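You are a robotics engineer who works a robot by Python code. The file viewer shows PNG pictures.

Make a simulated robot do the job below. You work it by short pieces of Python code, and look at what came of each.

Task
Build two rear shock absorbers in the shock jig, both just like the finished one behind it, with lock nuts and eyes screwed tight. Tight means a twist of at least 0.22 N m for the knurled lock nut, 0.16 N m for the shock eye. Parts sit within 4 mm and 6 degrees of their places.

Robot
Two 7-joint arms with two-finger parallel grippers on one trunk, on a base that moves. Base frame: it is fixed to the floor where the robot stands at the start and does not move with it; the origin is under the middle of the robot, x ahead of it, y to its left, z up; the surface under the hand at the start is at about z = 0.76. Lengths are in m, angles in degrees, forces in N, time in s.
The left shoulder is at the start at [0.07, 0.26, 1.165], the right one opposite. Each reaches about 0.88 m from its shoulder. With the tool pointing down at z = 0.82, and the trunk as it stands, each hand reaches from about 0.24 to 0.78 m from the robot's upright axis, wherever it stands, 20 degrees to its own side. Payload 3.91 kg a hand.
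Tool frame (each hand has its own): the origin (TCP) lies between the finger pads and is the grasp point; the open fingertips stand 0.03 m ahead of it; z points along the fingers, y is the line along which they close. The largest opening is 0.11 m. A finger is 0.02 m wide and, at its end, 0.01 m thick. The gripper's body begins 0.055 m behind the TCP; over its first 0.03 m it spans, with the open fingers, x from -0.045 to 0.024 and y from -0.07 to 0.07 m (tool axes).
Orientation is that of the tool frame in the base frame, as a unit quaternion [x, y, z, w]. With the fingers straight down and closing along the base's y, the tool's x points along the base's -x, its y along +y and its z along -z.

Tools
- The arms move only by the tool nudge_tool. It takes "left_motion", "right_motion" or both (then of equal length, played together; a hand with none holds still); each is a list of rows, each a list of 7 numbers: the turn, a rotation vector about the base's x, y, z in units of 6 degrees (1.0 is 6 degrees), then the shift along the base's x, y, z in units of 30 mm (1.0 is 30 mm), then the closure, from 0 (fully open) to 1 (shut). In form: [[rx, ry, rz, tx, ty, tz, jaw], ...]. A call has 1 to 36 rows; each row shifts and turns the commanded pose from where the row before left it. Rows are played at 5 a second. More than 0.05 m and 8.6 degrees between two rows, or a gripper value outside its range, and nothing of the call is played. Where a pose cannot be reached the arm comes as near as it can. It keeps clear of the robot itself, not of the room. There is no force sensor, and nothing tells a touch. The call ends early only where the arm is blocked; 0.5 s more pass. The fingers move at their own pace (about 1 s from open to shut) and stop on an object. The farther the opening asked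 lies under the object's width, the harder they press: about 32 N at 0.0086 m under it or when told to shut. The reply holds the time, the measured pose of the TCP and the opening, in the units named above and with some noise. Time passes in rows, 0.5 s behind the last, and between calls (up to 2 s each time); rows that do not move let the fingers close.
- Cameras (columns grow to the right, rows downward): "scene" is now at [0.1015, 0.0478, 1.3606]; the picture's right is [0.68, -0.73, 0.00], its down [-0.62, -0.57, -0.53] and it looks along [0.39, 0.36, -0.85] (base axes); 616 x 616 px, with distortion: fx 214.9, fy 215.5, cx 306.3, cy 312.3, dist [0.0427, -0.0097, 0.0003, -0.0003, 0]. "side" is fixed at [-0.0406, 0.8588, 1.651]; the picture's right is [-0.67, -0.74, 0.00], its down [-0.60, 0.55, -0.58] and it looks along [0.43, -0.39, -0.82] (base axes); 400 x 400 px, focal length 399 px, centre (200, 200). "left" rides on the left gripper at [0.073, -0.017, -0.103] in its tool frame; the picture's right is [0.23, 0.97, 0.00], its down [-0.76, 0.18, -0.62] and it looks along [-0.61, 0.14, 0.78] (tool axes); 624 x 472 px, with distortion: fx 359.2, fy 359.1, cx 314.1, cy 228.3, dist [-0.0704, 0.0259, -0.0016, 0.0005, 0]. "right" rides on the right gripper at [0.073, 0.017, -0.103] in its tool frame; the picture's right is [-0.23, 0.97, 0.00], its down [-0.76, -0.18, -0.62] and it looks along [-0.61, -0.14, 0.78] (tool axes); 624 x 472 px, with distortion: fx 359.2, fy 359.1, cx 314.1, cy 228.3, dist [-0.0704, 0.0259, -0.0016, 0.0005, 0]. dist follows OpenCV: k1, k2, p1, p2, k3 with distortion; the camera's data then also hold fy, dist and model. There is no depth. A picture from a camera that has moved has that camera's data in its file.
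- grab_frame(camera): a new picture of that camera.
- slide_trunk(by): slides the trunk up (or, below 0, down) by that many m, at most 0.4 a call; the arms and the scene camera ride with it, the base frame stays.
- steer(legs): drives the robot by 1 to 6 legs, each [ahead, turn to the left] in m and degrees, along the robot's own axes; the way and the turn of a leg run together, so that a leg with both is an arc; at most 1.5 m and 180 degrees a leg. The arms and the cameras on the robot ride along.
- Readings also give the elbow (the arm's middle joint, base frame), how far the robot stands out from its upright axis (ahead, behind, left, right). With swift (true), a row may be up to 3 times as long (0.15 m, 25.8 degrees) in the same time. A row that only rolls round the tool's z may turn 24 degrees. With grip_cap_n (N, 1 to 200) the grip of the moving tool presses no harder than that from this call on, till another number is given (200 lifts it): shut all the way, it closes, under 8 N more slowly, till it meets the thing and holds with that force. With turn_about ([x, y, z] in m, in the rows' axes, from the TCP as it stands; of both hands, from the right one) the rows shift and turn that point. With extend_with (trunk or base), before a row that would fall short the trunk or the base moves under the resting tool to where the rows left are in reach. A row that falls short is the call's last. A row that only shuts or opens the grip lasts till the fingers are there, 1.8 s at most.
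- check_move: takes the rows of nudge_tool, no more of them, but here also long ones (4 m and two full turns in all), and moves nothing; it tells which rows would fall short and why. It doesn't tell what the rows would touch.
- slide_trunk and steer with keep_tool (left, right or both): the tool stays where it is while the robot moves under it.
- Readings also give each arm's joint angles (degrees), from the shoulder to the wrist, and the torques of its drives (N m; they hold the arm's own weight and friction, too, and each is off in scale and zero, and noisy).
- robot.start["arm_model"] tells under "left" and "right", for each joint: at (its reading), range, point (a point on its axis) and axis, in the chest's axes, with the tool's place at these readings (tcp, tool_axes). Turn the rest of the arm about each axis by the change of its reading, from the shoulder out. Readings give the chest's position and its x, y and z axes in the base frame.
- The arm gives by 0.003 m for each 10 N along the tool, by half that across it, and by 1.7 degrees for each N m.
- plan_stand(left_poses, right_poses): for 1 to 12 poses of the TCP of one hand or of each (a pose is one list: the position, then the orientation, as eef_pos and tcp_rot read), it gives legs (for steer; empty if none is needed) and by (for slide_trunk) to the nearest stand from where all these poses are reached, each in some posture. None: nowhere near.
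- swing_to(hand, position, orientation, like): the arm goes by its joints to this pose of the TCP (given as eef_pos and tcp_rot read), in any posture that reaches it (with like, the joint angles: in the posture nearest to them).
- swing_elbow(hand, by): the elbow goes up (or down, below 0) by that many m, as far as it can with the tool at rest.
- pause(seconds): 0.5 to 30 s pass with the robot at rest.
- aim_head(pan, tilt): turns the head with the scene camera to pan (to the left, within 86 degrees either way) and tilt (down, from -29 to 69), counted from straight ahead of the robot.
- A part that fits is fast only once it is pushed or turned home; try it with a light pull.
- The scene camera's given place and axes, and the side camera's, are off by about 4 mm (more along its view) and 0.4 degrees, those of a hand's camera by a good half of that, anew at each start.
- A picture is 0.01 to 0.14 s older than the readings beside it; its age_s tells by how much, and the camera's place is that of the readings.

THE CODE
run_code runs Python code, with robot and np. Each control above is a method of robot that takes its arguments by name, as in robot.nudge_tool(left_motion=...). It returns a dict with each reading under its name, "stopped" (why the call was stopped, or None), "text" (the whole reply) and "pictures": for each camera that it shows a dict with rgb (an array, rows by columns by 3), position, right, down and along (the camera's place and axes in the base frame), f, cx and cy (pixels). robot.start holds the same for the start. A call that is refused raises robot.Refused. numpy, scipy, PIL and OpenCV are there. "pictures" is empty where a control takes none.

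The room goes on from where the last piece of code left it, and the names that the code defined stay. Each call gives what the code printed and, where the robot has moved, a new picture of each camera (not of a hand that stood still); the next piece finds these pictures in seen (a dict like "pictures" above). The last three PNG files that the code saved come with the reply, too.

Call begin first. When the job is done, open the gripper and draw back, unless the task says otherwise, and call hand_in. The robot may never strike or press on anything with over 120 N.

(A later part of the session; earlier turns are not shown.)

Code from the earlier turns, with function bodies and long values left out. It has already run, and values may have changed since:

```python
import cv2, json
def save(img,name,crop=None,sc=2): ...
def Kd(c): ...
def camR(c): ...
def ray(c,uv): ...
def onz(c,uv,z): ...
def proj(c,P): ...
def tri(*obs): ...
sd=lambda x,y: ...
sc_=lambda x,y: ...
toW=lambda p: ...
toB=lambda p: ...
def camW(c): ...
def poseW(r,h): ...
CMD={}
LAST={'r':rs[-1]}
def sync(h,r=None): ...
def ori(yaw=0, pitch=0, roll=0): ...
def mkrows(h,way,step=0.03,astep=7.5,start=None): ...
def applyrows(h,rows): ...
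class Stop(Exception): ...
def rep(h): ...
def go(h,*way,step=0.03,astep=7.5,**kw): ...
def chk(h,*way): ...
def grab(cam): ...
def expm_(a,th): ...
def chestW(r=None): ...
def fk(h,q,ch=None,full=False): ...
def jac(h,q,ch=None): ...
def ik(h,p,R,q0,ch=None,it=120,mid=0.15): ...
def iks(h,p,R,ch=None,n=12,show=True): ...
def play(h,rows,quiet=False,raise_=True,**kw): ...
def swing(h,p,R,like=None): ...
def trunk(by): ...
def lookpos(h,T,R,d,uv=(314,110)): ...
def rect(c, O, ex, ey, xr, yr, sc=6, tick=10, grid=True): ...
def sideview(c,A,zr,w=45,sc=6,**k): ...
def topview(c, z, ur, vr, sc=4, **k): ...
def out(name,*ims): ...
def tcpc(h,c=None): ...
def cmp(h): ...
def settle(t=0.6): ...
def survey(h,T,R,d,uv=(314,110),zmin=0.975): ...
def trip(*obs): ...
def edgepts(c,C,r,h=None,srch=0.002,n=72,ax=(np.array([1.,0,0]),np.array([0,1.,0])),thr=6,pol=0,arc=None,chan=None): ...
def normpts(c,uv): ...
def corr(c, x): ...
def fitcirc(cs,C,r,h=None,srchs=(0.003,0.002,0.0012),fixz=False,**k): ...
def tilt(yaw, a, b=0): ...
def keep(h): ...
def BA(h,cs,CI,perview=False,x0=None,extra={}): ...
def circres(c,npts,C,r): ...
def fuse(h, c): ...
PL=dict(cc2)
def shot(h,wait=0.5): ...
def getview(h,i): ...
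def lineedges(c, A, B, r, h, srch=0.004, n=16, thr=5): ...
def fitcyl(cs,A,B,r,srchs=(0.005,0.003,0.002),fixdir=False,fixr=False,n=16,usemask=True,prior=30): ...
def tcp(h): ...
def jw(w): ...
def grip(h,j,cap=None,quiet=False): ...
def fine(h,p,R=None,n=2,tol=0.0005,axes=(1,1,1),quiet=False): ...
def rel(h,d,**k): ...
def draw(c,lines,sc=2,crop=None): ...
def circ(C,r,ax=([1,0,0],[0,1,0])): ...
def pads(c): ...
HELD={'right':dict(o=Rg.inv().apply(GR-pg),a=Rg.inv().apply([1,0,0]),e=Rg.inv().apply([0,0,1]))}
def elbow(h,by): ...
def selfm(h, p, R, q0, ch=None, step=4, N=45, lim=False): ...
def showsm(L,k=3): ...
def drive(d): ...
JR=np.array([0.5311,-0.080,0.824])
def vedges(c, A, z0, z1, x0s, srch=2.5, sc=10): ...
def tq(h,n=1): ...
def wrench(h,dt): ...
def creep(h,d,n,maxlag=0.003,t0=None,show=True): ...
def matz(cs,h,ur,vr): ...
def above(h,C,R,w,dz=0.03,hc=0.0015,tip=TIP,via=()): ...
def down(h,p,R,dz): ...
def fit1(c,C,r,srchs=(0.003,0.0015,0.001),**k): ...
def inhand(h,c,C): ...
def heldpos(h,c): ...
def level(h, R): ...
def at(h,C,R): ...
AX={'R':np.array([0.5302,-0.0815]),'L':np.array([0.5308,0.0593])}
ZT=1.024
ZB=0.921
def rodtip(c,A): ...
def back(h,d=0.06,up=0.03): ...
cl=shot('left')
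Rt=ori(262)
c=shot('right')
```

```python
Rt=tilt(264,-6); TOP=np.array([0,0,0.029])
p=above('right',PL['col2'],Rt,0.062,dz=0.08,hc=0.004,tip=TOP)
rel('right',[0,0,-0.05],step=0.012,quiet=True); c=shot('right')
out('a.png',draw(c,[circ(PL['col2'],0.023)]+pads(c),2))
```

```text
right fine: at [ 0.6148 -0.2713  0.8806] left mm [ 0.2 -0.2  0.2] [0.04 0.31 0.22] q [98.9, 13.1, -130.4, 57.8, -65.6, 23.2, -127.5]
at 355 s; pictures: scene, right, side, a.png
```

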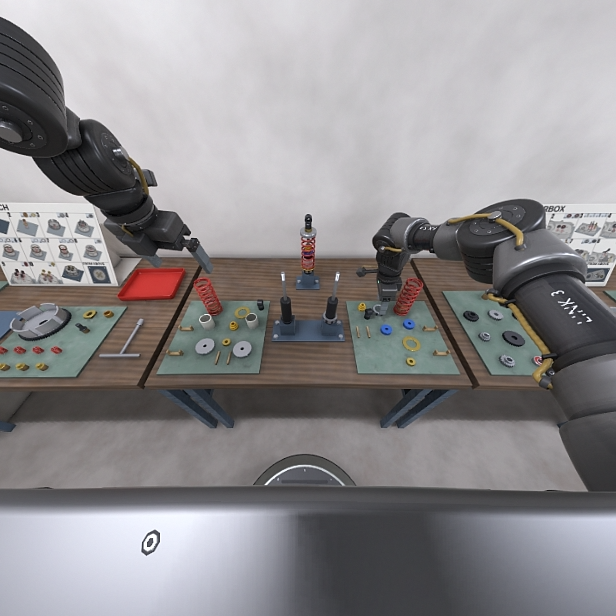

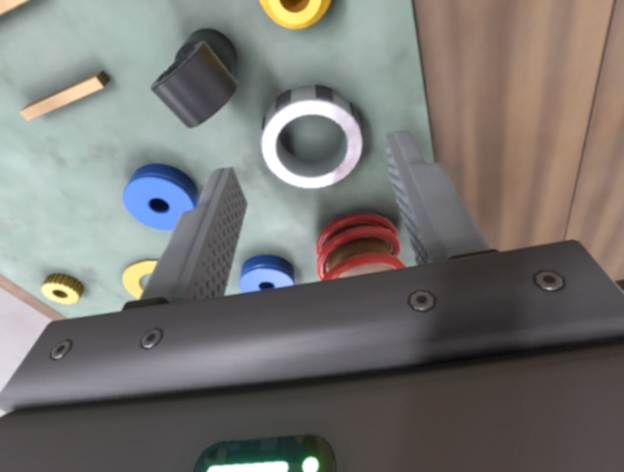

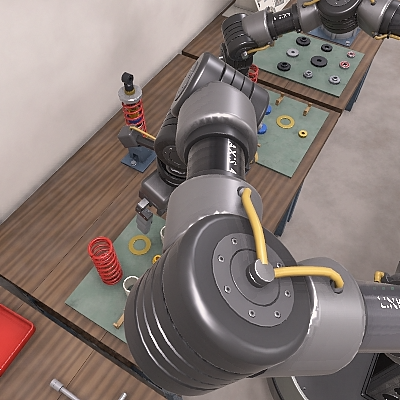

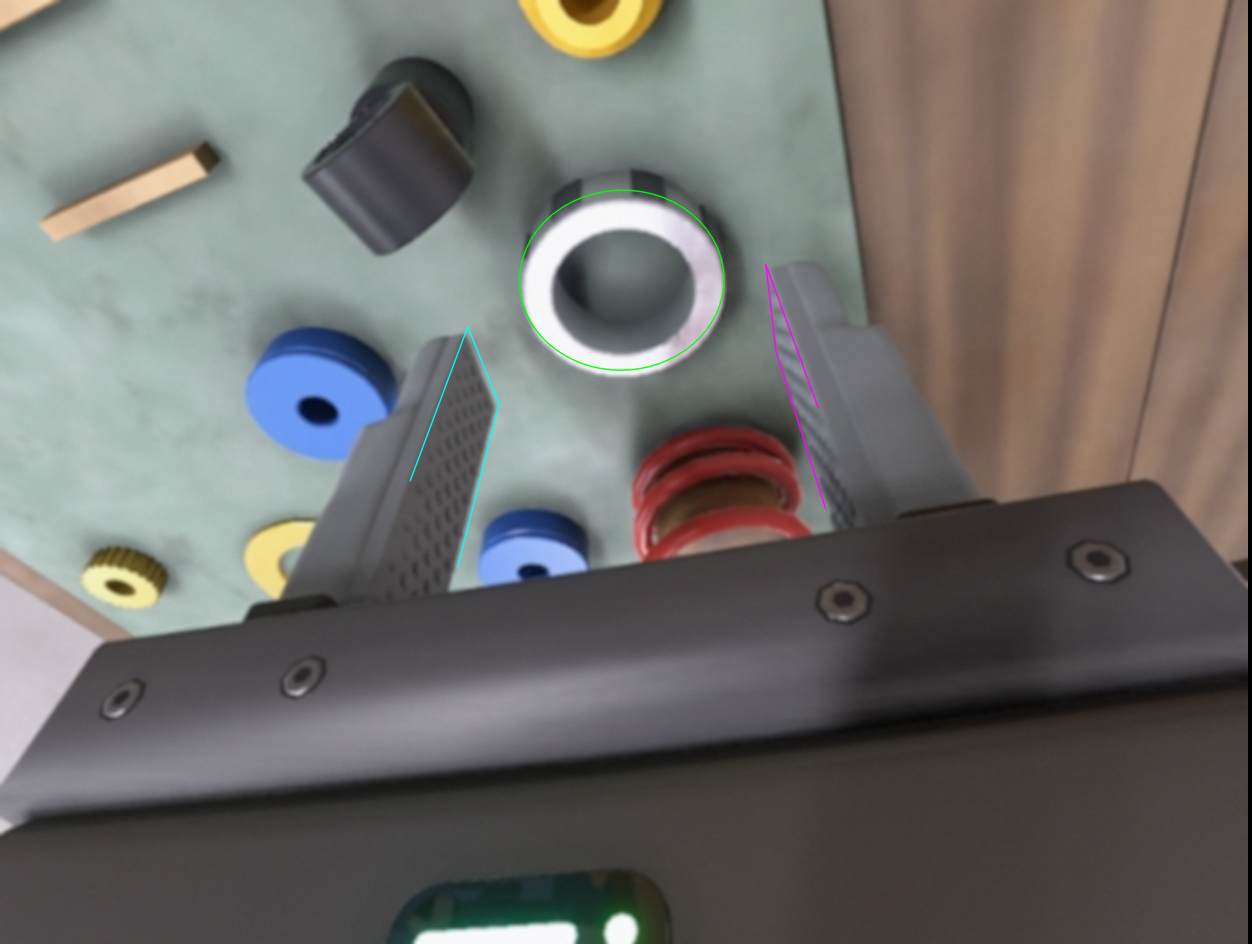

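```python
down('right',p,Rt,0.03); grip('right',1.0); settle(); pg,Rg=tcp('right'); zc=CMD['right'][0][2]
off=pg-PL['col2'][:3]
rel('right',[0,0,0.02],step=0.007,quiet=True); rel('right',[0,0.005,0.06],quiet=True)
NEW=np.array([0.455,-0.25,0.784])
go('right',(NEW+off+[0,0,0.08],),(NEW+off+[0,0,0.008],),step=0.02); fine('right',NEW+off+[0,0,0.008],Rg,n=1)
creep('right',[0,0,-0.002],6,maxlag=0.002)
```

```text
right fine: at [ 0.6139 -0.2711  0.8007] left mm [ 1.1 -0.4  0.1] [0.07 0.21 0.13] q [88.9, 11.0, -129.7, 49.2, -61.8, 19.9, -130.1]
right width 0.0447
right p [ 0.4514 -0.2469  0.8076] err mm [-2.5 -0.7 -0.7] rot err [-0.2 -0.2 -0.2] w 0.0447 q [92.3, 27.0, -120.1, 101.4, -67.0, -4.8, -100.8]
right fine: at [ 0.4542 -0.2462  0.8089] left mm [-0.3 -0.  -0.6] [-0.12 -0.04  0.1 ] q [92.3, 27.0, -120.1, 101.1, -66.9, -4.7, -101.0]
0 p [ 0.4545 -0.2461  0.8058] lag [-0.3 -0.1  1. ] F [0.8 1.  0.2] w 0.0447
1 p [ 0.4545 -0.2447  0.8032] lag [-0.3 -1.5  1.6] F [-1.3  1.6  0.3] w 0.0447
2 p [ 0.4538 -0.2449  0.8011] lag [ 0.4 -1.3  1.8] F [-1.  -1.4  1.2] w 0.0447
3 p [ 0.4548 -0.2458  0.8013] lag [-0.6 -0.4 -0.4] F [-0.9  0.6  2.9] w 0.0447
4 p [ 0.4548 -0.2457  0.8013] lag [-0.6 -0.4 -2.4] F [-1.5 -0.5  6.1] w 0.0447
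at 371 s; pictures: scene, right, side
```

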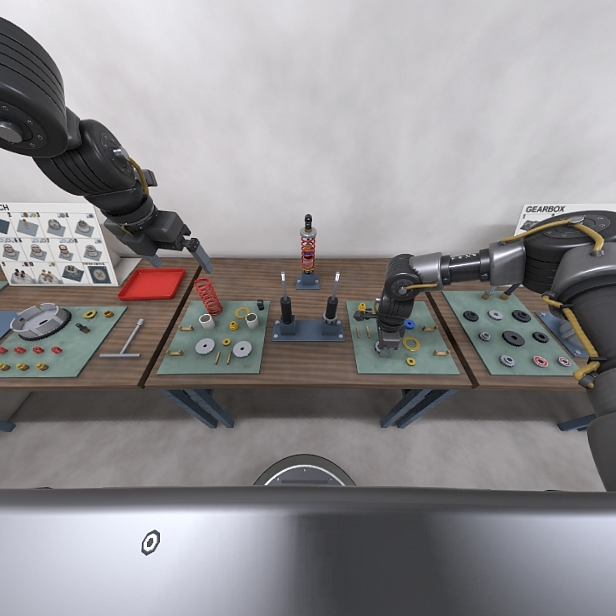

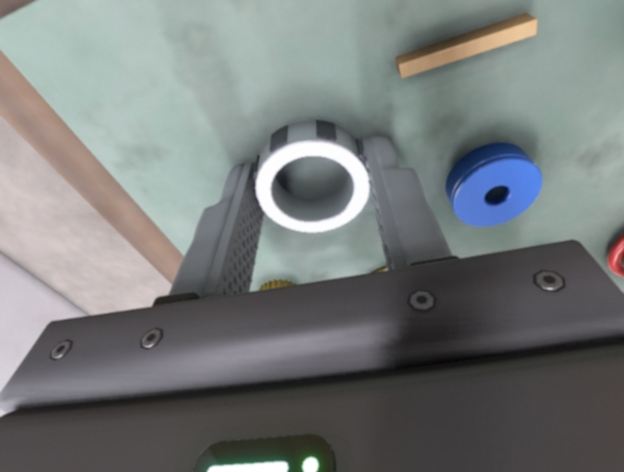

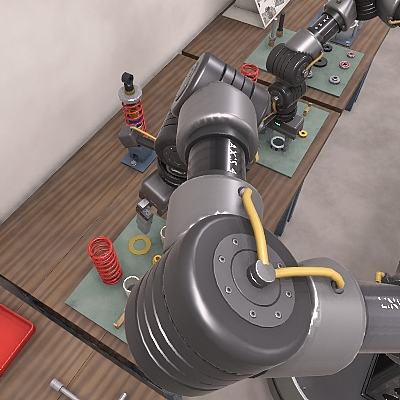

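```python
rel('right',[0,0,0.002],quiet=True); grip('right',jw(0.064)); rel('right',[0,0,0.05],step=0.015,quiet=True)
c=shot('right'); x,md,n=fit1(c,NEW,0.023,pol=-1); print(x,md,n); PL['col2b']=x
Rt=ori(205)
p=above('right',PL['washRo'],Rt,0.070,dz=0.02,hc=0.0,tip=TOP,via=[(CMD['right'][0]+[0,0,0.03],)])
c=shot('right',0); print(fit1(c,PL['washRo'],0.0276,chan=[1,1,-2],pol=-1),PL['washRo'])
rel('right',[0,0,-0.014],step=0.005,quiet=True)
creep('right',[0,0,-0.0015],10,maxlag=0.0025)
```

```text
right width 0.0641
[ 0.4542 -0.2504  0.784   0.0228] 0.1 73
right fine: at [ 0.4743 -0.3527  0.8156] left mm [0.5 0.  1.4] [-0.02 -0.26  0.01] q [91.1, 43.5, -115.7, 95.1, -65.1, -1.1, -64.2]
(array([ 0.4749, -0.3524,  0.7714,  0.0276]), 0.09, 73) [ 0.4748 -0.3527  0.7714  0.0276]
0 p [ 0.4739 -0.3538  0.8009] lag [ 0.4  0.6 -0.8] F [ 0.3 -0.4  1.6] w 0.0704
1 p [ 0.4732 -0.3517  0.7991] lag [ 1.1 -1.6 -0.4] F [ 3.6  1.9 -0.2] w 0.0704
2 p [ 0.4739 -0.3523  0.7981] lag [ 0.4 -0.9 -0.9] F [ 1.2 -0.2 -0.2] w 0.0704
3 p [ 0.4739 -0.3523  0.7981] lag [ 0.4 -0.9 -2.4] F [-0.8 -0.8  4.1] w 0.0704
4 p [ 0.474  -0.3521  0.7979] lag [ 0.3 -1.2 -3.8] F [-0.2 -0.1  8.4] w 0.0704
at 384 s; pictures: scene, right, side
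```

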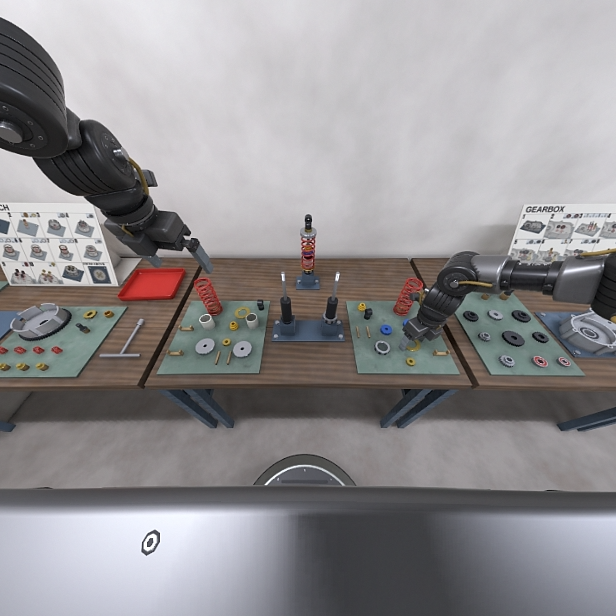

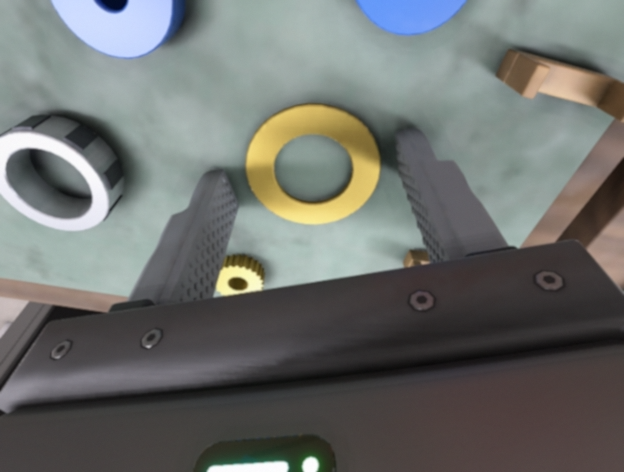

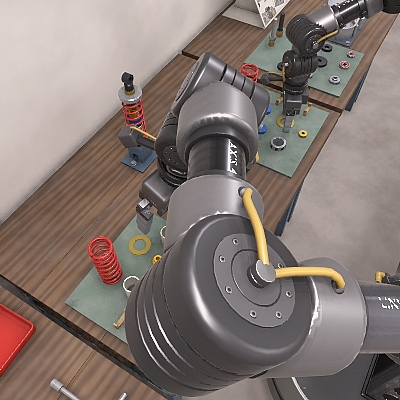

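```python
rel('right',[0,0,0.0035],quiet=True); print(tcp('right')[0])
grip('right',1.0,cap=15); c=shot('right')
x,md,n=fit1(c,PL['washRi'],0.0166,chan=[1,1,-2],pol=1); print(x,md,n); HELD['right']=inhand('right',c,x); print(HELD['right'])
rel('right',[0,0,0.012],step=0.004,quiet=True); rel('right',[0,0,0.025],step=0.01,quiet=True)
c=shot('right'); C,ax=heldpos('right',c); x,md,n=fit1(c,C,0.0166,chan=[1,1,-2],pol=1); print(x-np.r_[C,0],md,n,c['w'])
out('a.png',draw(c,[circ(C,0.0166),circ(C,0.0276)],3,(200,50,440,300)))
```

```text
[ 0.4746 -0.3508  0.7985]
right width 0.0541
[ 0.4745 -0.3528  0.7712  0.0161] 0.16 73
{'o': array([0.0002, 0.    , 0.0271]), 'a': array([-0.004 ,  0.0005, -1.    ])}
[ 0.0002  0.0001 -0.      0.016 ] 0.26 73 0.0541
at 389 s; pictures: scene, right, side, a.png
```

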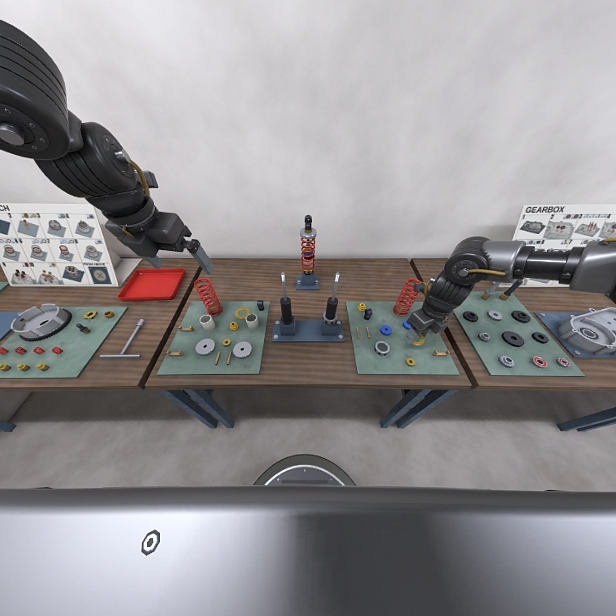

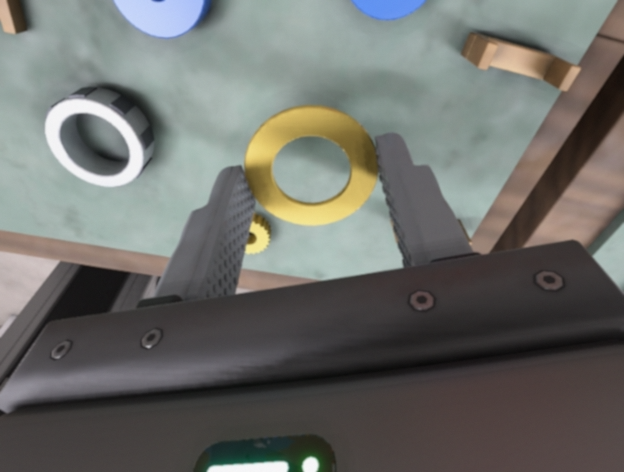

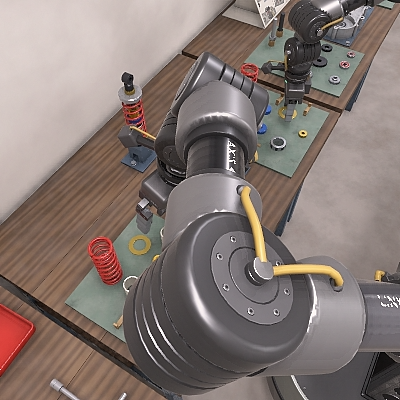

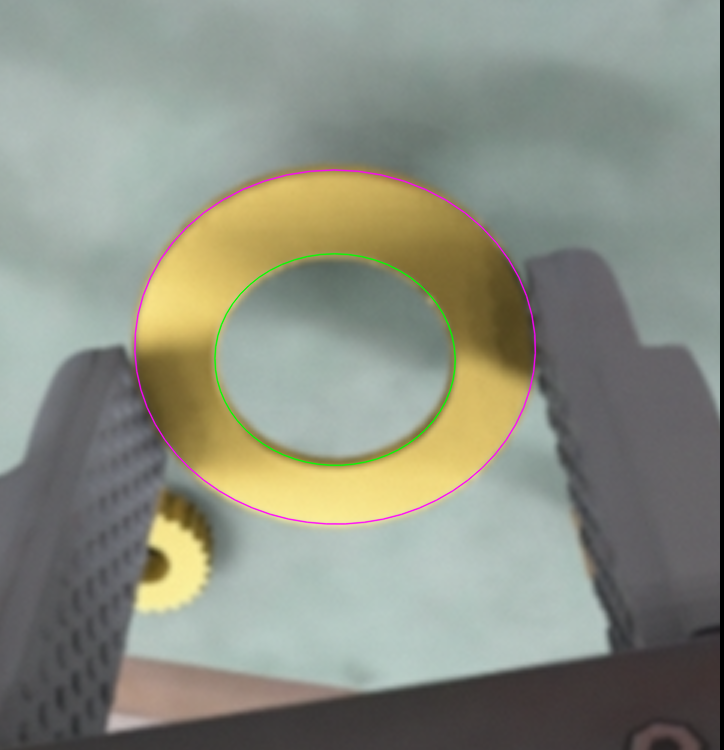

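```python
def putdown(h,C,R,pre=0.008,n=8,maxlag=0.0015,w=None):
    go(h,(at(h,np.array(C[:3])+[0,0,0.03],R),R),step=0.02,quiet=True); go(h,(at(h,np.array(C[:3])+[0,0,pre],R),R),step=0.008,quiet=True); fine(h,at(h,np.array(C[:3])+[0,0,pre],R),R,n=1)
    creep(h,[0,0,-0.0015],n,maxlag=maxlag); print('held at',heldpos(h,shot(h,0))[0])
Cw=np.r_[PL['col2b'][:2],0.7872]
putdown('right',Cw,Rt,pre=0.006)
rel('right',[0,0,0.001],quiet=True); grip('right',jw(0.072),cap=200); rel('right',[0,0,0.04],step=0.015,quiet=True)
R45=ori(10,45,180)
p=above('right',Cw,R45,0.072,dz=0.025,hc=0.008,via=[(CMD['right'][0]+[0,0,0.02],)])
c=shot('right',0); x,md,n=fit1(c,Cw,0.0276,chan=[1,1,-2],pol=-1); print(x,md,n)
out('a.png',draw(c,[circ(x,0.0276)]+pads(c),3,(150,50,480,300)))
```

```text
right fine: at [ 0.4535 -0.2507  0.8214] left mm [ 0.5  0.3 -1.1] [0.05 0.17 0.03] q [91.0, 33.3, -114.5, 103.5, -66.4, -4.9, -46.3]
0 p [ 0.4539 -0.2508  0.8188] lag [-0.4  0.1  1.1] F [ 2.3  0.2 -0.2] w 0.0541
1 p [ 0.4533 -0.2514  0.8166] lag [0.2 0.7 1.8] F [ 4.3  1.2 -0.2] w 0.0541
2 p [ 0.4544 -0.2504  0.8154] lag [-1.  -0.3  1.5] F [2.2 1.2 0.2] w 0.0541
3 p [ 0.4545 -0.2505  0.8138] lag [-1.  -0.2  1.6] F [ 3.4  2.3 -0.5] w 0.0541
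4 p [ 0.4544 -0.2505  0.8138] lag [-0.9 -0.2  0.1] F [1.5 2.5 2.6] w 0.0541
5 p [ 0.4535 -0.2516  0.8127] lag [-0.   0.9 -0.3] F [2.  0.4 3.7] w 0.0541
6 p [ 0.4534 -0.2516  0.8123] lag [ 0.   0.9 -1.4] F [-1.6 -1.3  9.2] w 0.0538
7 p [ 0.4534 -0.2517  0.8123] lag [ 0.1  1.  -2.9] F [-0.3  2.7 10.3] w 0.0538
held at [ 0.4537 -0.2516  0.7851]
right width 0.0718
right fine: at [ 0.4407 -0.2535  0.8283] left mm [0.3 0.8 0.2] [0.03 0.16 0.03] q [66.5, 55.2, -104.4, 128.4, -18.9, -62.4, -70.9]
[ 0.4535 -0.2508  0.7872  0.0277] 0.14 73
at 406 s; pictures: scene, right, side, a.png
```

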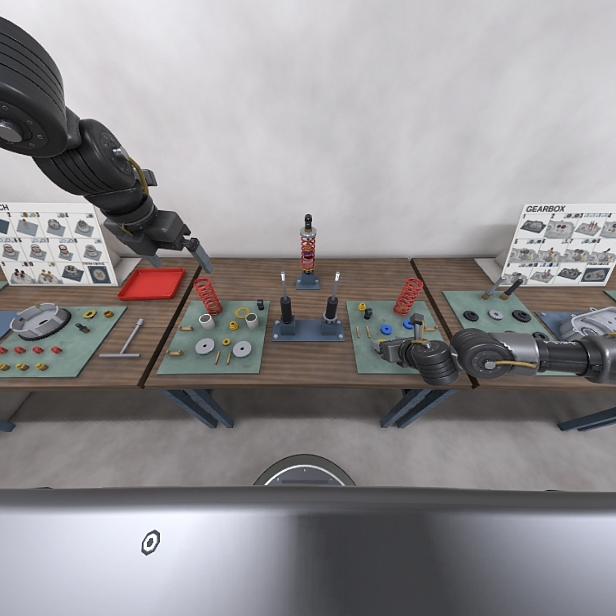

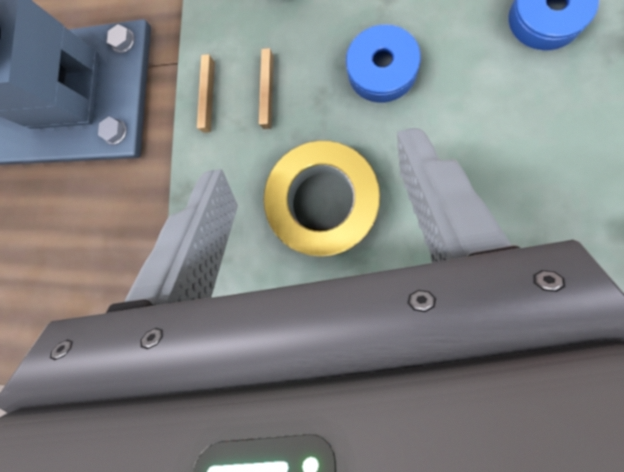

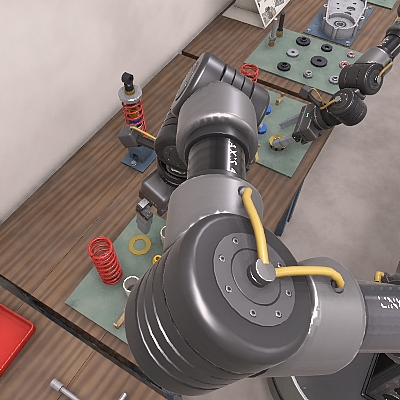

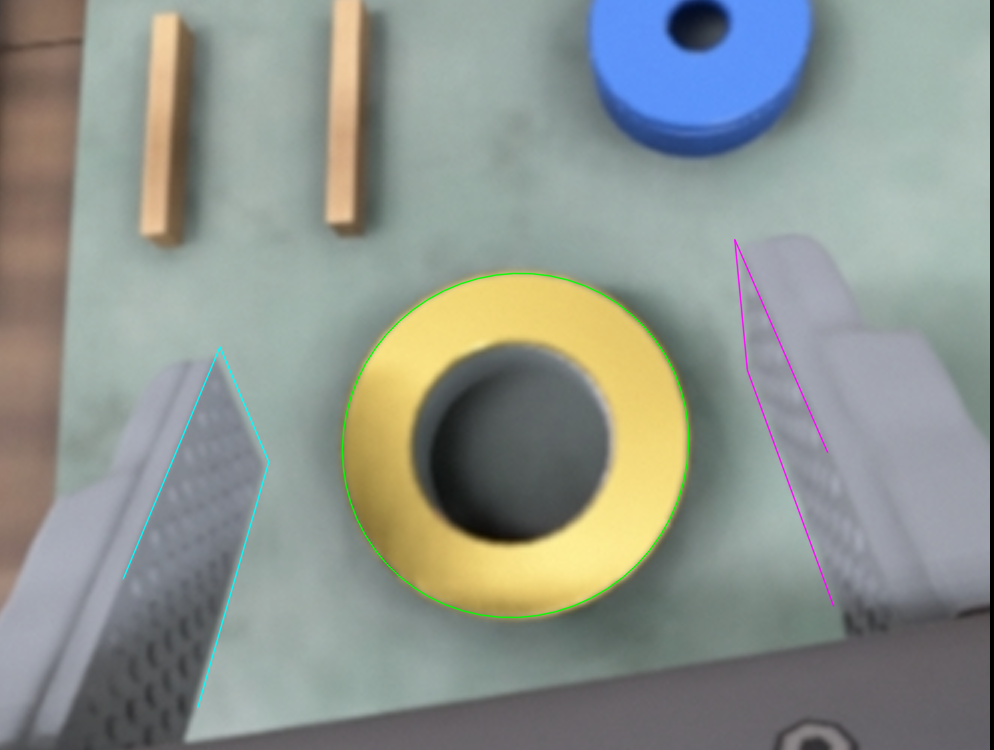

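```python
YEL=dict(chan=[1,1,-2])
def grasp(h,p,R,dz,C,r,cap=200,**k):
    down(h,p,R,dz); grip(h,1.0,cap=cap); c=shot(h); x,md,n=fit1(c,C,r,**k); HELD[h]=inhand(h,c,x); print('part',x,md,n,HELD[h])
    rel(h,[0,0,0.015],step=0.005,quiet=True); rel(h,[0,0,0.03],step=0.012,quiet=True)
    c=shot(h); C2,ax=heldpos(h,c); x2,md,n=fit1(c,C2,r,**k); print('shift after lift mm',np.round((x2[:2]-C2[:2])*1e3,2),x2[3],md,n,c['w']); return c
def align(h,key,z,R,n=3,tol=0.00045,show=True):
    # bring the held part's top centre onto the rod's axis at height z, measured in one picture
    for i in range(n+1):
        c=shot(h); C,ax=heldpos(h,c); xt,md,k=rodtip(c,AX[key]); e=np.r_[xt[:2]-C[:2],z-C[2]]
        if show: print('align',i,'tip',xt,md,k,'held',C,'e mm',np.round(e*1e3,2))
        if md>0.45 or abs(xt[3]-0.0041)>0.0007: print('bad tip fit'); return c,None
        if np.abs(e[:2]).max()<tol or i==n: break
        rel(h,e*[0.85,0.85,0.5],quiet=True)
    return c,xt
def over(h,key,R,ztop,via=()):
    p=CMD[h][0]; zz=at(h,np.r_[AX[key],ztop],R)
    go(h,(np.r_[p[:2],max(p[2],zz[2]-0.03)],),*via,(zz+[0,0,0.008],R),step=0.025,astep=5,quiet=True); go(h,(zz,R),quiet=True); fine(h,zz,R,n=1)
p=p+np.r_[x[:2]-Cw[:2],0]
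c=grasp('right',p,R45,0.025,x,0.0276,pol=-1,**YEL)
Rw=level('right',ori(15,45,180))
over('right','R',Rw,1.055)
c=shot('right',0); C,_=heldpos('right',c); print(rodtip(c,AX['R']),C)
go('right',(CMD['right'][0]+np.r_[AX['R'],0.932]-C,),step=0.012,quiet=True)
c,xt=align('right','R',0.931,Rw); C,_=heldpos('right',c)
out('a.png',draw(c,[circ(C,0.0166),circ(xt,xt[3]),circ(np.r_[xt[:2],ZB],0.0157),circ(C,0.0276)],3,(160,0,440,300)))
```

```text
right fine: at [ 0.4403 -0.2527  0.8032] left mm [-0.  -0.4  0.4] [-0.    0.17  0.06] q [60.6, 55.0, -104.4, 125.4, -6.4, -61.7, -83.0]
right width 0.0548
part [ 0.4542 -0.2506  0.7872  0.0276] 0.18 73 {'o': array([-0.0014,  0.0001,  0.0211]), 'a': array([ 0.7092,  0.0009, -0.705 ])}
shift after lift mm [ 0.06 -0.01] 0.02750524835292237 0.21 73 0.0548
right fine: at [ 0.5175 -0.0866  1.0716] left mm [-0.9  1.5 -0.8] [ 0.15  0.05 -0.16] q [126.9, 14.1, -122.6, 123.1, -52.2, -26.6, -0.9]
(array([ 0.5307, -0.0856,  1.024 ,  0.004 ]), 0.1, 73) [ 0.5311 -0.083   1.0558]
align 0 tip [ 0.529  -0.0813  1.024   0.004 ] 1.02 31 held [ 0.5321 -0.0806  0.9325] e mm [-3.13 -0.73 -1.52]
bad tip fit
Traceback (most recent call last):
  File "code70", line 26, in <module>
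    out('a.png',draw(c,[circ(C,0.0166),circ(xt,xt[3]),circ(np.r_[xt[:2],ZB],0.0157),circ(C,0.0276)],3,(160,0,440,300)))
                                               ~~^^^
TypeError: 'NoneType' object is not subscriptable
at 423 s; pictures: scene, right, side
```

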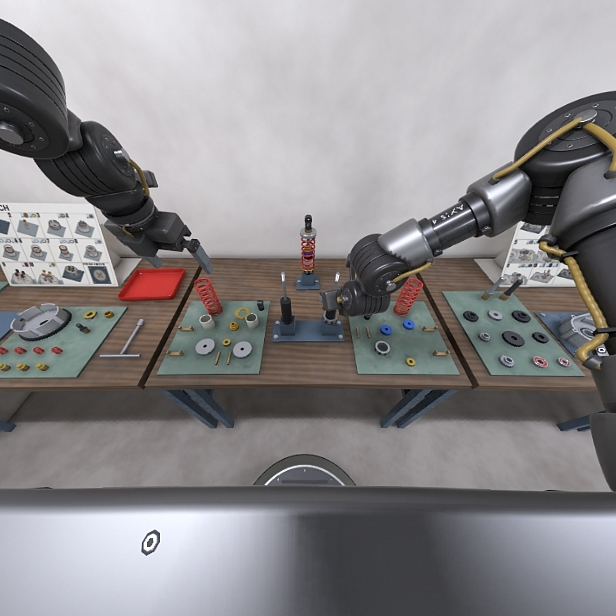

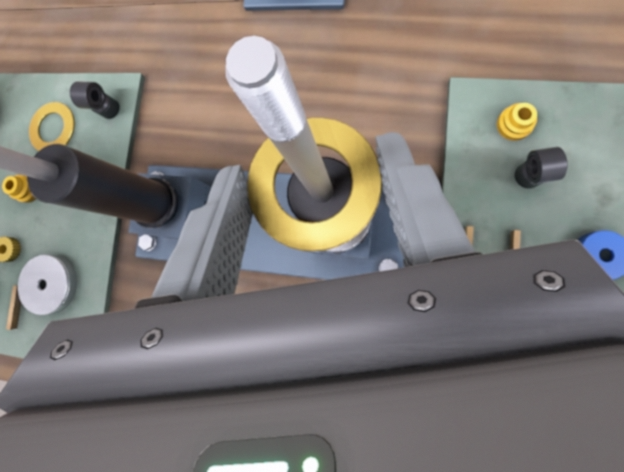

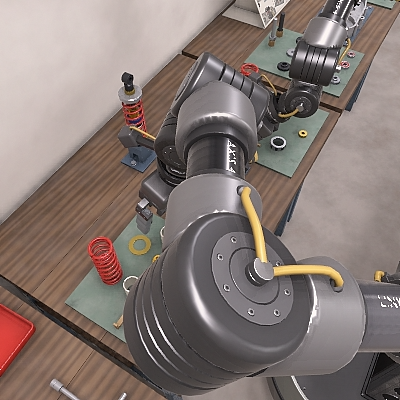

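```python
def hough(c,C,r,rng=0.010,pol=-1,chan=(1/3,1/3,1/3),sc=4,cap=12):
    m=rng*1e3+r*1e3+2; im=rect(c,C[:3],[1,0,0],[0,1,0],(-m,m),(-m,m),sc,grid=False).astype('f4')@np.array(chan,'f4')
    im=cv2.GaussianBlur(im,(0,0),1.0); gy,gx=np.gradient(im); gy=-gy; g=np.hypot(gx,gy)+1e-6; w=np.minimum(g*sc,cap)/g; gx*=w; gy*=w
    n=int(r*1e3*sc)+3; Y,X=np.mgrid[n:-n-1:-1,-n:n+1]; rr=np.hypot(X,Y)+1e-6; k=np.exp(-0.5*((rr-r*1e3*sc)/0.9)**2); k/=k.sum()
    S_=pol*(cv2.filter2D(gx,-1,(k*X/rr).astype('f4'))+cv2.filter2D(gy,-1,(k*Y/rr).astype('f4')))
    b=int((r*1e3+2)*sc); S_[:b]=S_[-b:]=-99; S_[:,:b]=S_[:,-b:]=-99
    i,j=np.unravel_index(np.argmax(S_),S_.shape); return np.array(C[:3])+[(-m+j/sc)/1e3,(m-i/sc)/1e3,0],float(S_.max())
JJ={'R':np.array([0.5311,-0.0802]),'L':np.array([0.5308,0.0595])}
def rodtip(c,A):
    P,sc=hough(c,np.r_[A[:2],ZT],0.004); x,md,n=fit1(c,P,0.004,srchs=(0.0008,0.0005),pol=-1); return x,md,n
def axisat(key,z,tip=None):
    tip=AX[key] if tip is None else tip[:2]; return JJ[key]+(tip-JJ[key])*(z-0.813)/(ZT-0.813)
def align(h,key,z,zeng,n=3,tol=0.00045,show=True):
    for i in range(n+1):
        c=shot(h); C,ax=heldpos(h,c); xt,md,k=rodtip(c,AX[key]); Cb=C+ax*(z-C[2])*0; e=np.r_[axisat(key,zeng,xt)-C[:2],z-C[2]]
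        if show: print('align',i,'tip',xt,md,k,'held',C,'e mm',np.round(e*1e3,2))
        if md>0.45 or abs(xt[3]-0.004)>0.0006: print('bad tip fit'); return c,xt
        AX[key]=xt[:2].copy()
        if np.abs(e[:2]).max()<tol or i==n: break
        rel(h,e*[0.85,0.85,0.5],quiet=True)
    return c,xt
c,xt=align('right','R',0.930,ZB); C,_=heldpos('right',c)
out('a.png',draw(c,[circ(C,0.0166),circ(xt,xt[3]),circ(np.r_[axisat('R',ZB),ZB],0.0157),circ(C,0.0276)],4,(180,0,420,280)))
```

```text
align 0 tip [ 0.5303 -0.0859  1.024   0.0039] 0.21 73 held [ 0.532  -0.0805  0.9327] e mm [-1.34 -2.57 -2.67]
align 1 tip [ 0.5305 -0.0851  1.024   0.004 ] 0.19 73 held [ 0.5307 -0.0821  0.9324] e mm [ 0.09 -0.59 -2.41]
align 2 tip [ 0.5296 -0.0853  1.024   0.004 ] 0.21 73 held [ 0.5307 -0.0818  0.9292] e mm [-0.32 -1.    0.76]
align 3 tip [ 0.53   -0.0849  1.024   0.004 ] 0.22 73 held [ 0.5303 -0.0824  0.9298] e mm [ 0.23 -0.17  0.22]
at 426 s; pictures: scene, right, side, a.png
```

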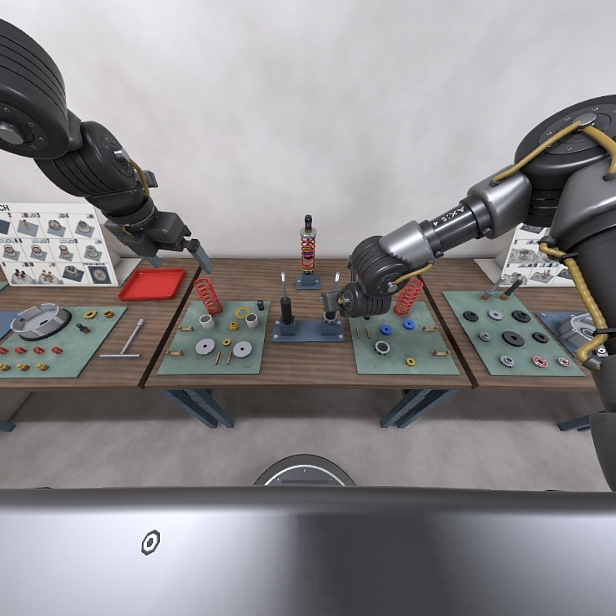

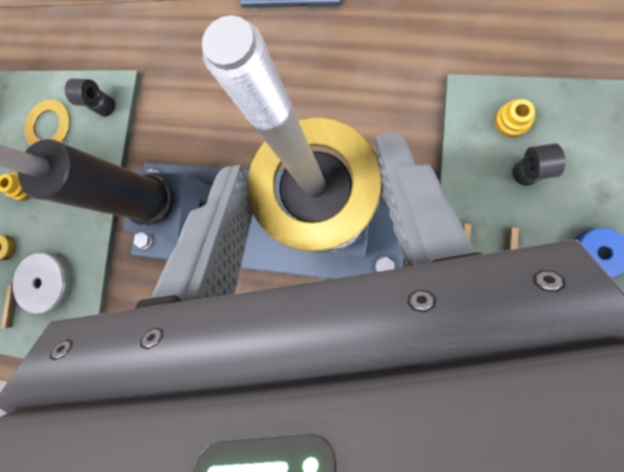

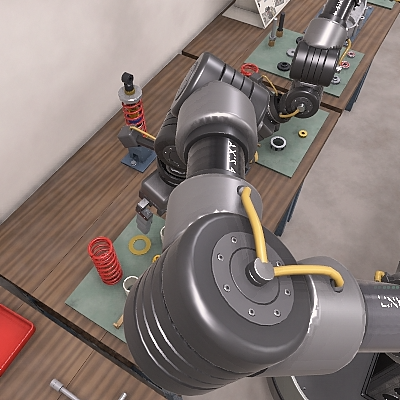

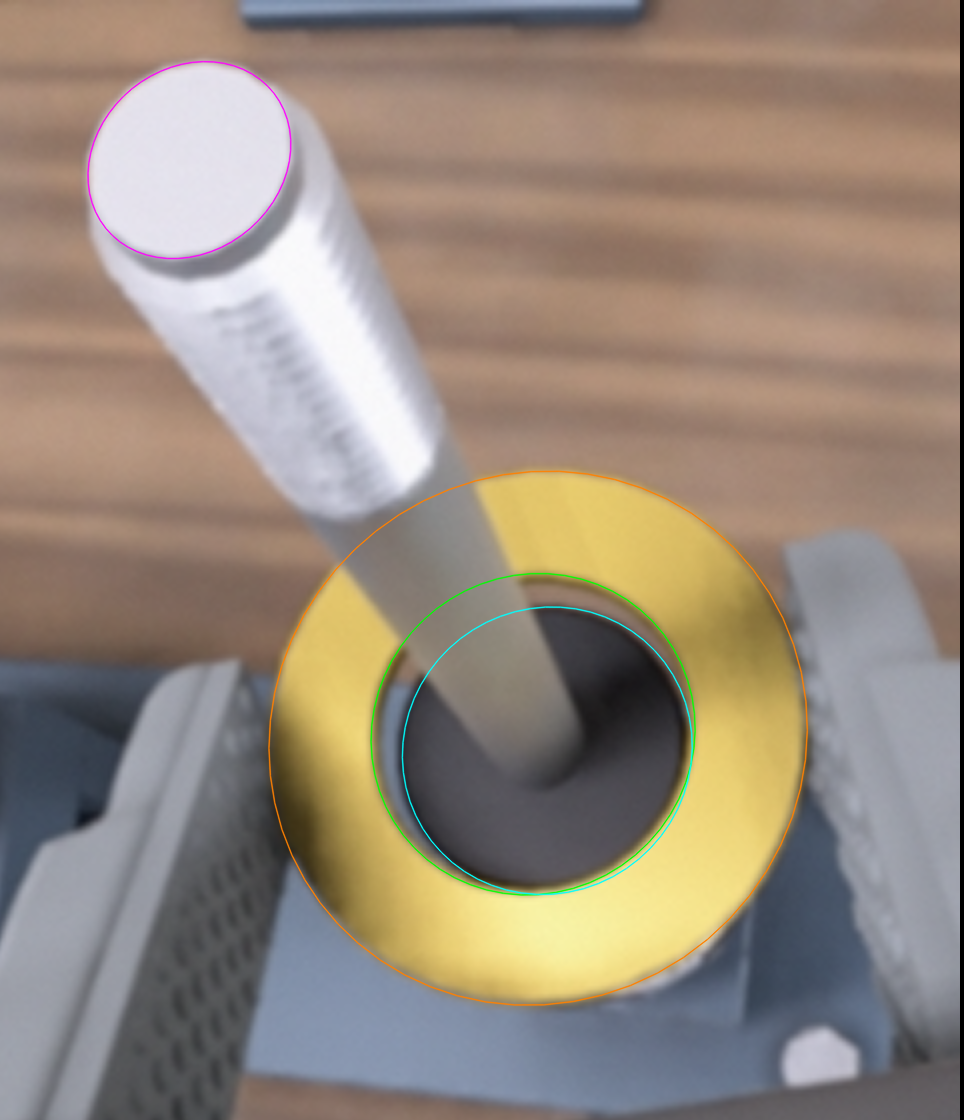

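```python
def slide(h,key,zend,step=0.008,maxlag=0.004,gain=0.5):
    t0=tq(h); p,R=tcp(h); l0=CMD[h][0][2]-p[2]
    while True:
        p,R=tcp(h); C=p+R.apply(HELD[h]['o']); lag=CMD[h][0][2]-p[2]-l0
        if -lag>maxlag: print('lag',lag,'at',C); return False
        if C[2]<zend+0.0015: print('slid to',C,'F',np.round(wrench(h,tq(h)-t0)[:3],1)); return True
        dz=min(step,C[2]-zend); e=axisat(key,C[2]-dz)-C[:2]
        rel(h,np.r_[np.clip(gain*e,-0.0008,0.0008),-dz],quiet=True)
ok=creep('right',[0,0,-0.003],5,maxlag=0.003)
if ok: ok=slide('right','R',0.859)
if ok: creep('right',[0,0,-0.002],8,maxlag=0.003)
c=shot('right',0); print(heldpos('right',c))
```

```text
0 p [ 0.5162 -0.0887  0.9422] lag [0.5 2.8 0.4] F [-0.5 -0.6 -0.3] w 0.0548
1 p [ 0.5175 -0.0878  0.94  ] lag [-0.7  1.8 -0.4] F [-0.1  0.3  0.5] w 0.0548
2 p [ 0.5163 -0.0883  0.9363] lag [0.5 2.4 0.3] F [ 0.1  2.4 -0.7] w 0.0548
3 p [ 0.5165 -0.0868  0.9325] lag [0.3 0.8 1.2] F [ 0.5  3.6 -1.1] w 0.0548
4 p [ 0.5157 -0.0871  0.9296] lag [1.  1.1 1. ] F [ 3.4  2.  -2.4] w 0.0548
slid to [ 0.5306 -0.0814  0.8603] F [-3.8 -0.1  0.5]
0 p [ 0.5178 -0.0848  0.8735] lag [-0.7 -0.1  0.7] F [ 1.4 -2.2 -1.3] w 0.0548
1 p [ 0.5172 -0.0858  0.8737] lag [-0.2  0.8 -1.6] F [-0.9 -0.2  1.4] w 0.0548
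2 p [ 0.5171 -0.0848  0.8695] lag [-0.  -0.1  0.6] F [ 4.8  0.8 -1.2] w 0.0548
3 p [ 0.517  -0.0844  0.87  ] lag [ 0.1 -0.5 -1.8] F [ 5.6 -1.4 -0.7] w 0.0548
4 p [ 0.5171 -0.0845  0.8697] lag [ 0.  -0.4 -3.5] F [ 2.5 -0.5 10.1] w 0.0548
(array([ 0.5307, -0.0808,  0.8539]), array([-0.0067, -0.0045,  1.    ]))
at 436 s; pictures: scene, right, side
```

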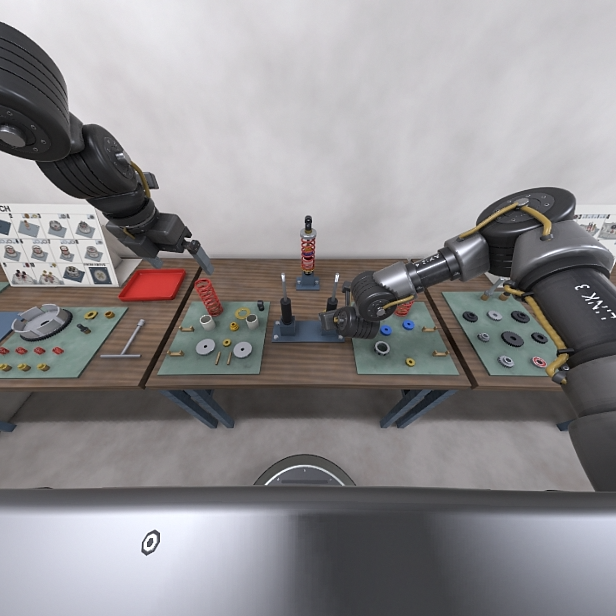

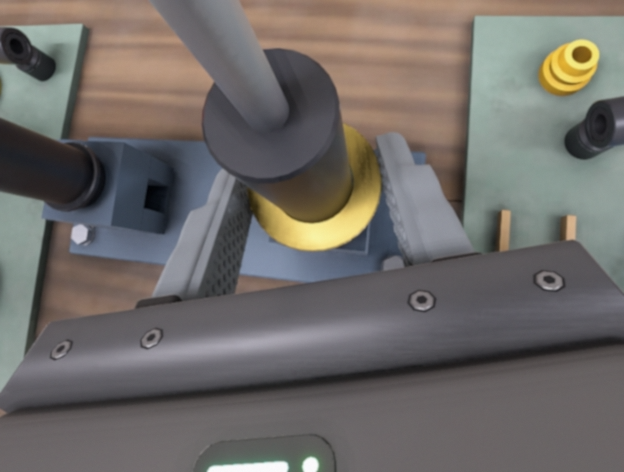

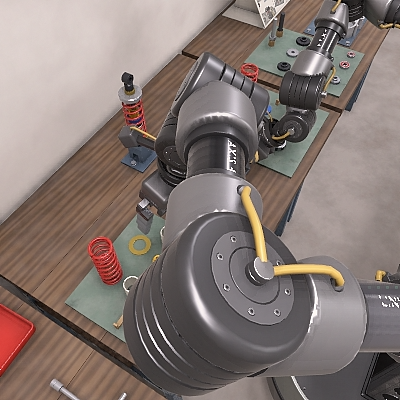

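```python
rel('right',[0,0,0.0035],quiet=True); grip('right',jw(0.072)); back('right',0.07,0.04)
R45=ori(10,45,180); Cc=PL['col2b']
p=above('right',Cc,R45,0.064,via=[([0.44,-0.2,0.93],)])
c=shot('right',0); x,md,n=fit1(c,Cc,0.023,pol=-1); print(x,md,n); p=p+np.r_[x[:2]-Cc[:2],0]
c=grasp('right',p,R45,0.03,x,0.0165,pol=1)
Rw=level('right',ori(15,45,180))
over('right','L',Rw,1.058,via=[([0.44,-0.15,1.075],Rw),([0.46,0.0,1.08],Rw)])
c=shot('right',0); C,_=heldpos('right',c); xt=rodtip(c,AX['L']); print(xt,C)
out('a.png',draw(c,[circ(C,0.0165),circ(xt[0],xt[0][3])],3,(160,0,440,300)))
```

```text
right width 0.072
right fine: at [ 0.4416 -0.2535  0.8278] left mm [-0.6  0.8 -0.7] [ 0.03 -0.09  0.14] q [70.5, 54.0, -111.8, 127.7, -13.2, -62.3, -71.9]
[ 0.454  -0.2507  0.784   0.0228] 0.16 73
right fine: at [ 0.4406 -0.2539  0.7984] left mm [ 0.1  0.9 -1.3] [ 0.11  0.04 -0.49] q [64.4, 53.8, -112.1, 123.9, 0.1, -60.3, -84.8]
right width 0.0448
part [ 0.4541 -0.2515  0.784   0.0163] 0.09 73 {'o': array([-0.0005,  0.0001,  0.0197]), 'a': array([ 0.7069, -0.0003, -0.7074])}
shift after lift mm [-0.07 -0.03] 0.016504673343945737 0.24 73 0.0448
STOPPED None [('right hand out of reach, approached as far as the arm can', 'row 8 (row 8: joint 3, 4 at its end (1 is at the shoulder); short by 0.013 m and 0.0 degrees)')]
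right p [ 0.4416 -0.2581  1.029 ] err mm [ -76.  -314.   -51.3] rot err [ 0.  -0.  -4.7] w 0.0448 q [134.1, 35.6, -146.3, 143.9, -38.2, -42.3, -12.9]
Traceback (most recent call last):
  File "code73", line 8, in <module>
    over('right','L',Rw,1.058,via=[([0.44,-0.15,1.075],Rw),([0.46,0.0,1.08],Rw)])
    ~~~~^^^^^^^^^^^^^^^^^^^^^^^^^^^^^^^^^^^^^^^^^^^^^^^^^^^^^^^^^^^^^^^^^^^^^^^^^
  File "code70", line 18, in over
    go(h,(np.r_[p[:2],max(p[2],zz[2]-0.03)],),*via,(zz+[0,0,0.008],R),step=0.025,astep=5,quiet=True); go(h,(zz,R),quiet=True); fine(h,zz,R,n=1)
    ~~^^^^^^^^^^^^^^^^^^^^^^^^^^^^^^^^^^^^^^^^^^^^^^^^^^^^^^^^^^^^^^^^^^^^^^^^^^^^^^^^^^^^^^^^^^^^^^
  File "code7", line 40, in go
    rows,p,R,j=mkrows(h,way,step,astep); return play(h,rows,**kw)
                                                ~~~~^^^^^^^^^^^^^
  File "code9", line 10, in play
    if raise_: raise Stop(r['stopped'])
               ^^^^^^^^^^^^^^^^^^^^^^^^
Stop: None
at 457 s; pictures: scene, right, side
```

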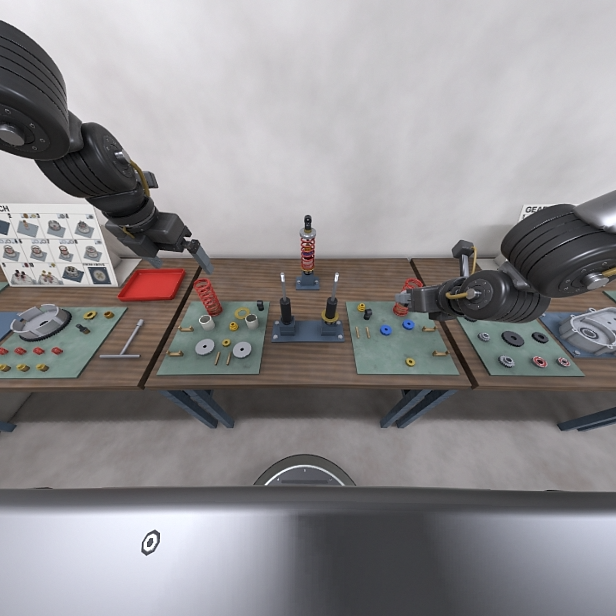

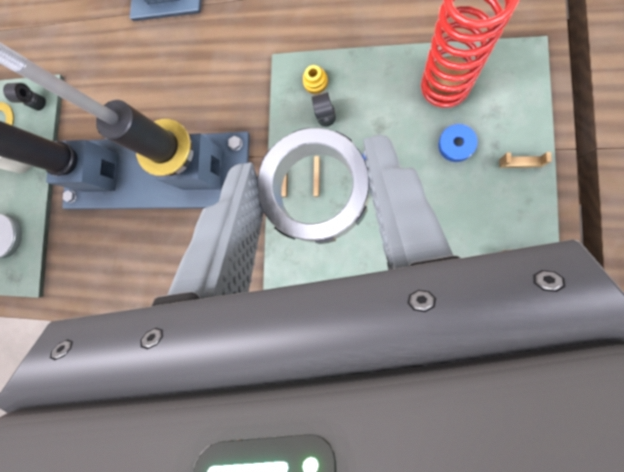

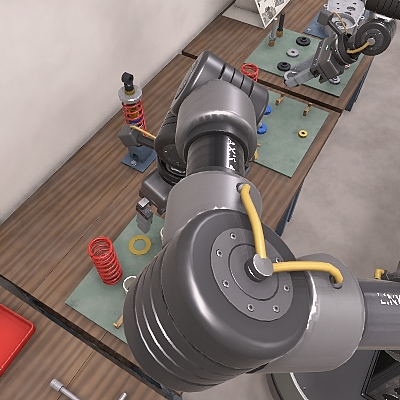

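```python
def over(h,key,R,ztop,ufwd=0.51):
    p=CMD[h][0]; zz=at(h,np.r_[AX[key],ztop],R); sg=1 if h=='left' else -1
    v=p[1] if sg*(p[1]+0.01)>0.2 else -0.01+0.2*sg
    go(h,([ufwd,v,max(p[2],0.96)],),([ufwd,v,zz[2]+0.015],R),(zz+[0,0,0.015],R),step=0.025,astep=5,quiet=True); go(h,(zz,R),quiet=True); fine(h,zz,R,n=1)
over('right','L',Rw,1.058)
c=shot('right',0); C,_=heldpos('right',c); xt=rodtip(c,AX['L']); print(xt,C)
out('a.png',draw(c,[circ(C,0.0165),circ(xt[0],xt[0][3])],3,(160,0,440,300)))
```

```text
right fine: at [0.5185 0.0555 1.0723] left mm [-0.9  0.4 -0. ] [ 0.01 -0.07  0.08] q [123.0, -5.8, -113.6, 105.6, -60.5, -20.0, 6.7]
(array([0.5308, 0.0584, 1.024 , 0.004 ]), 0.06, 73) [0.5317 0.0589 1.058 ]
at 464 s; pictures: scene, right, side, a.png
```

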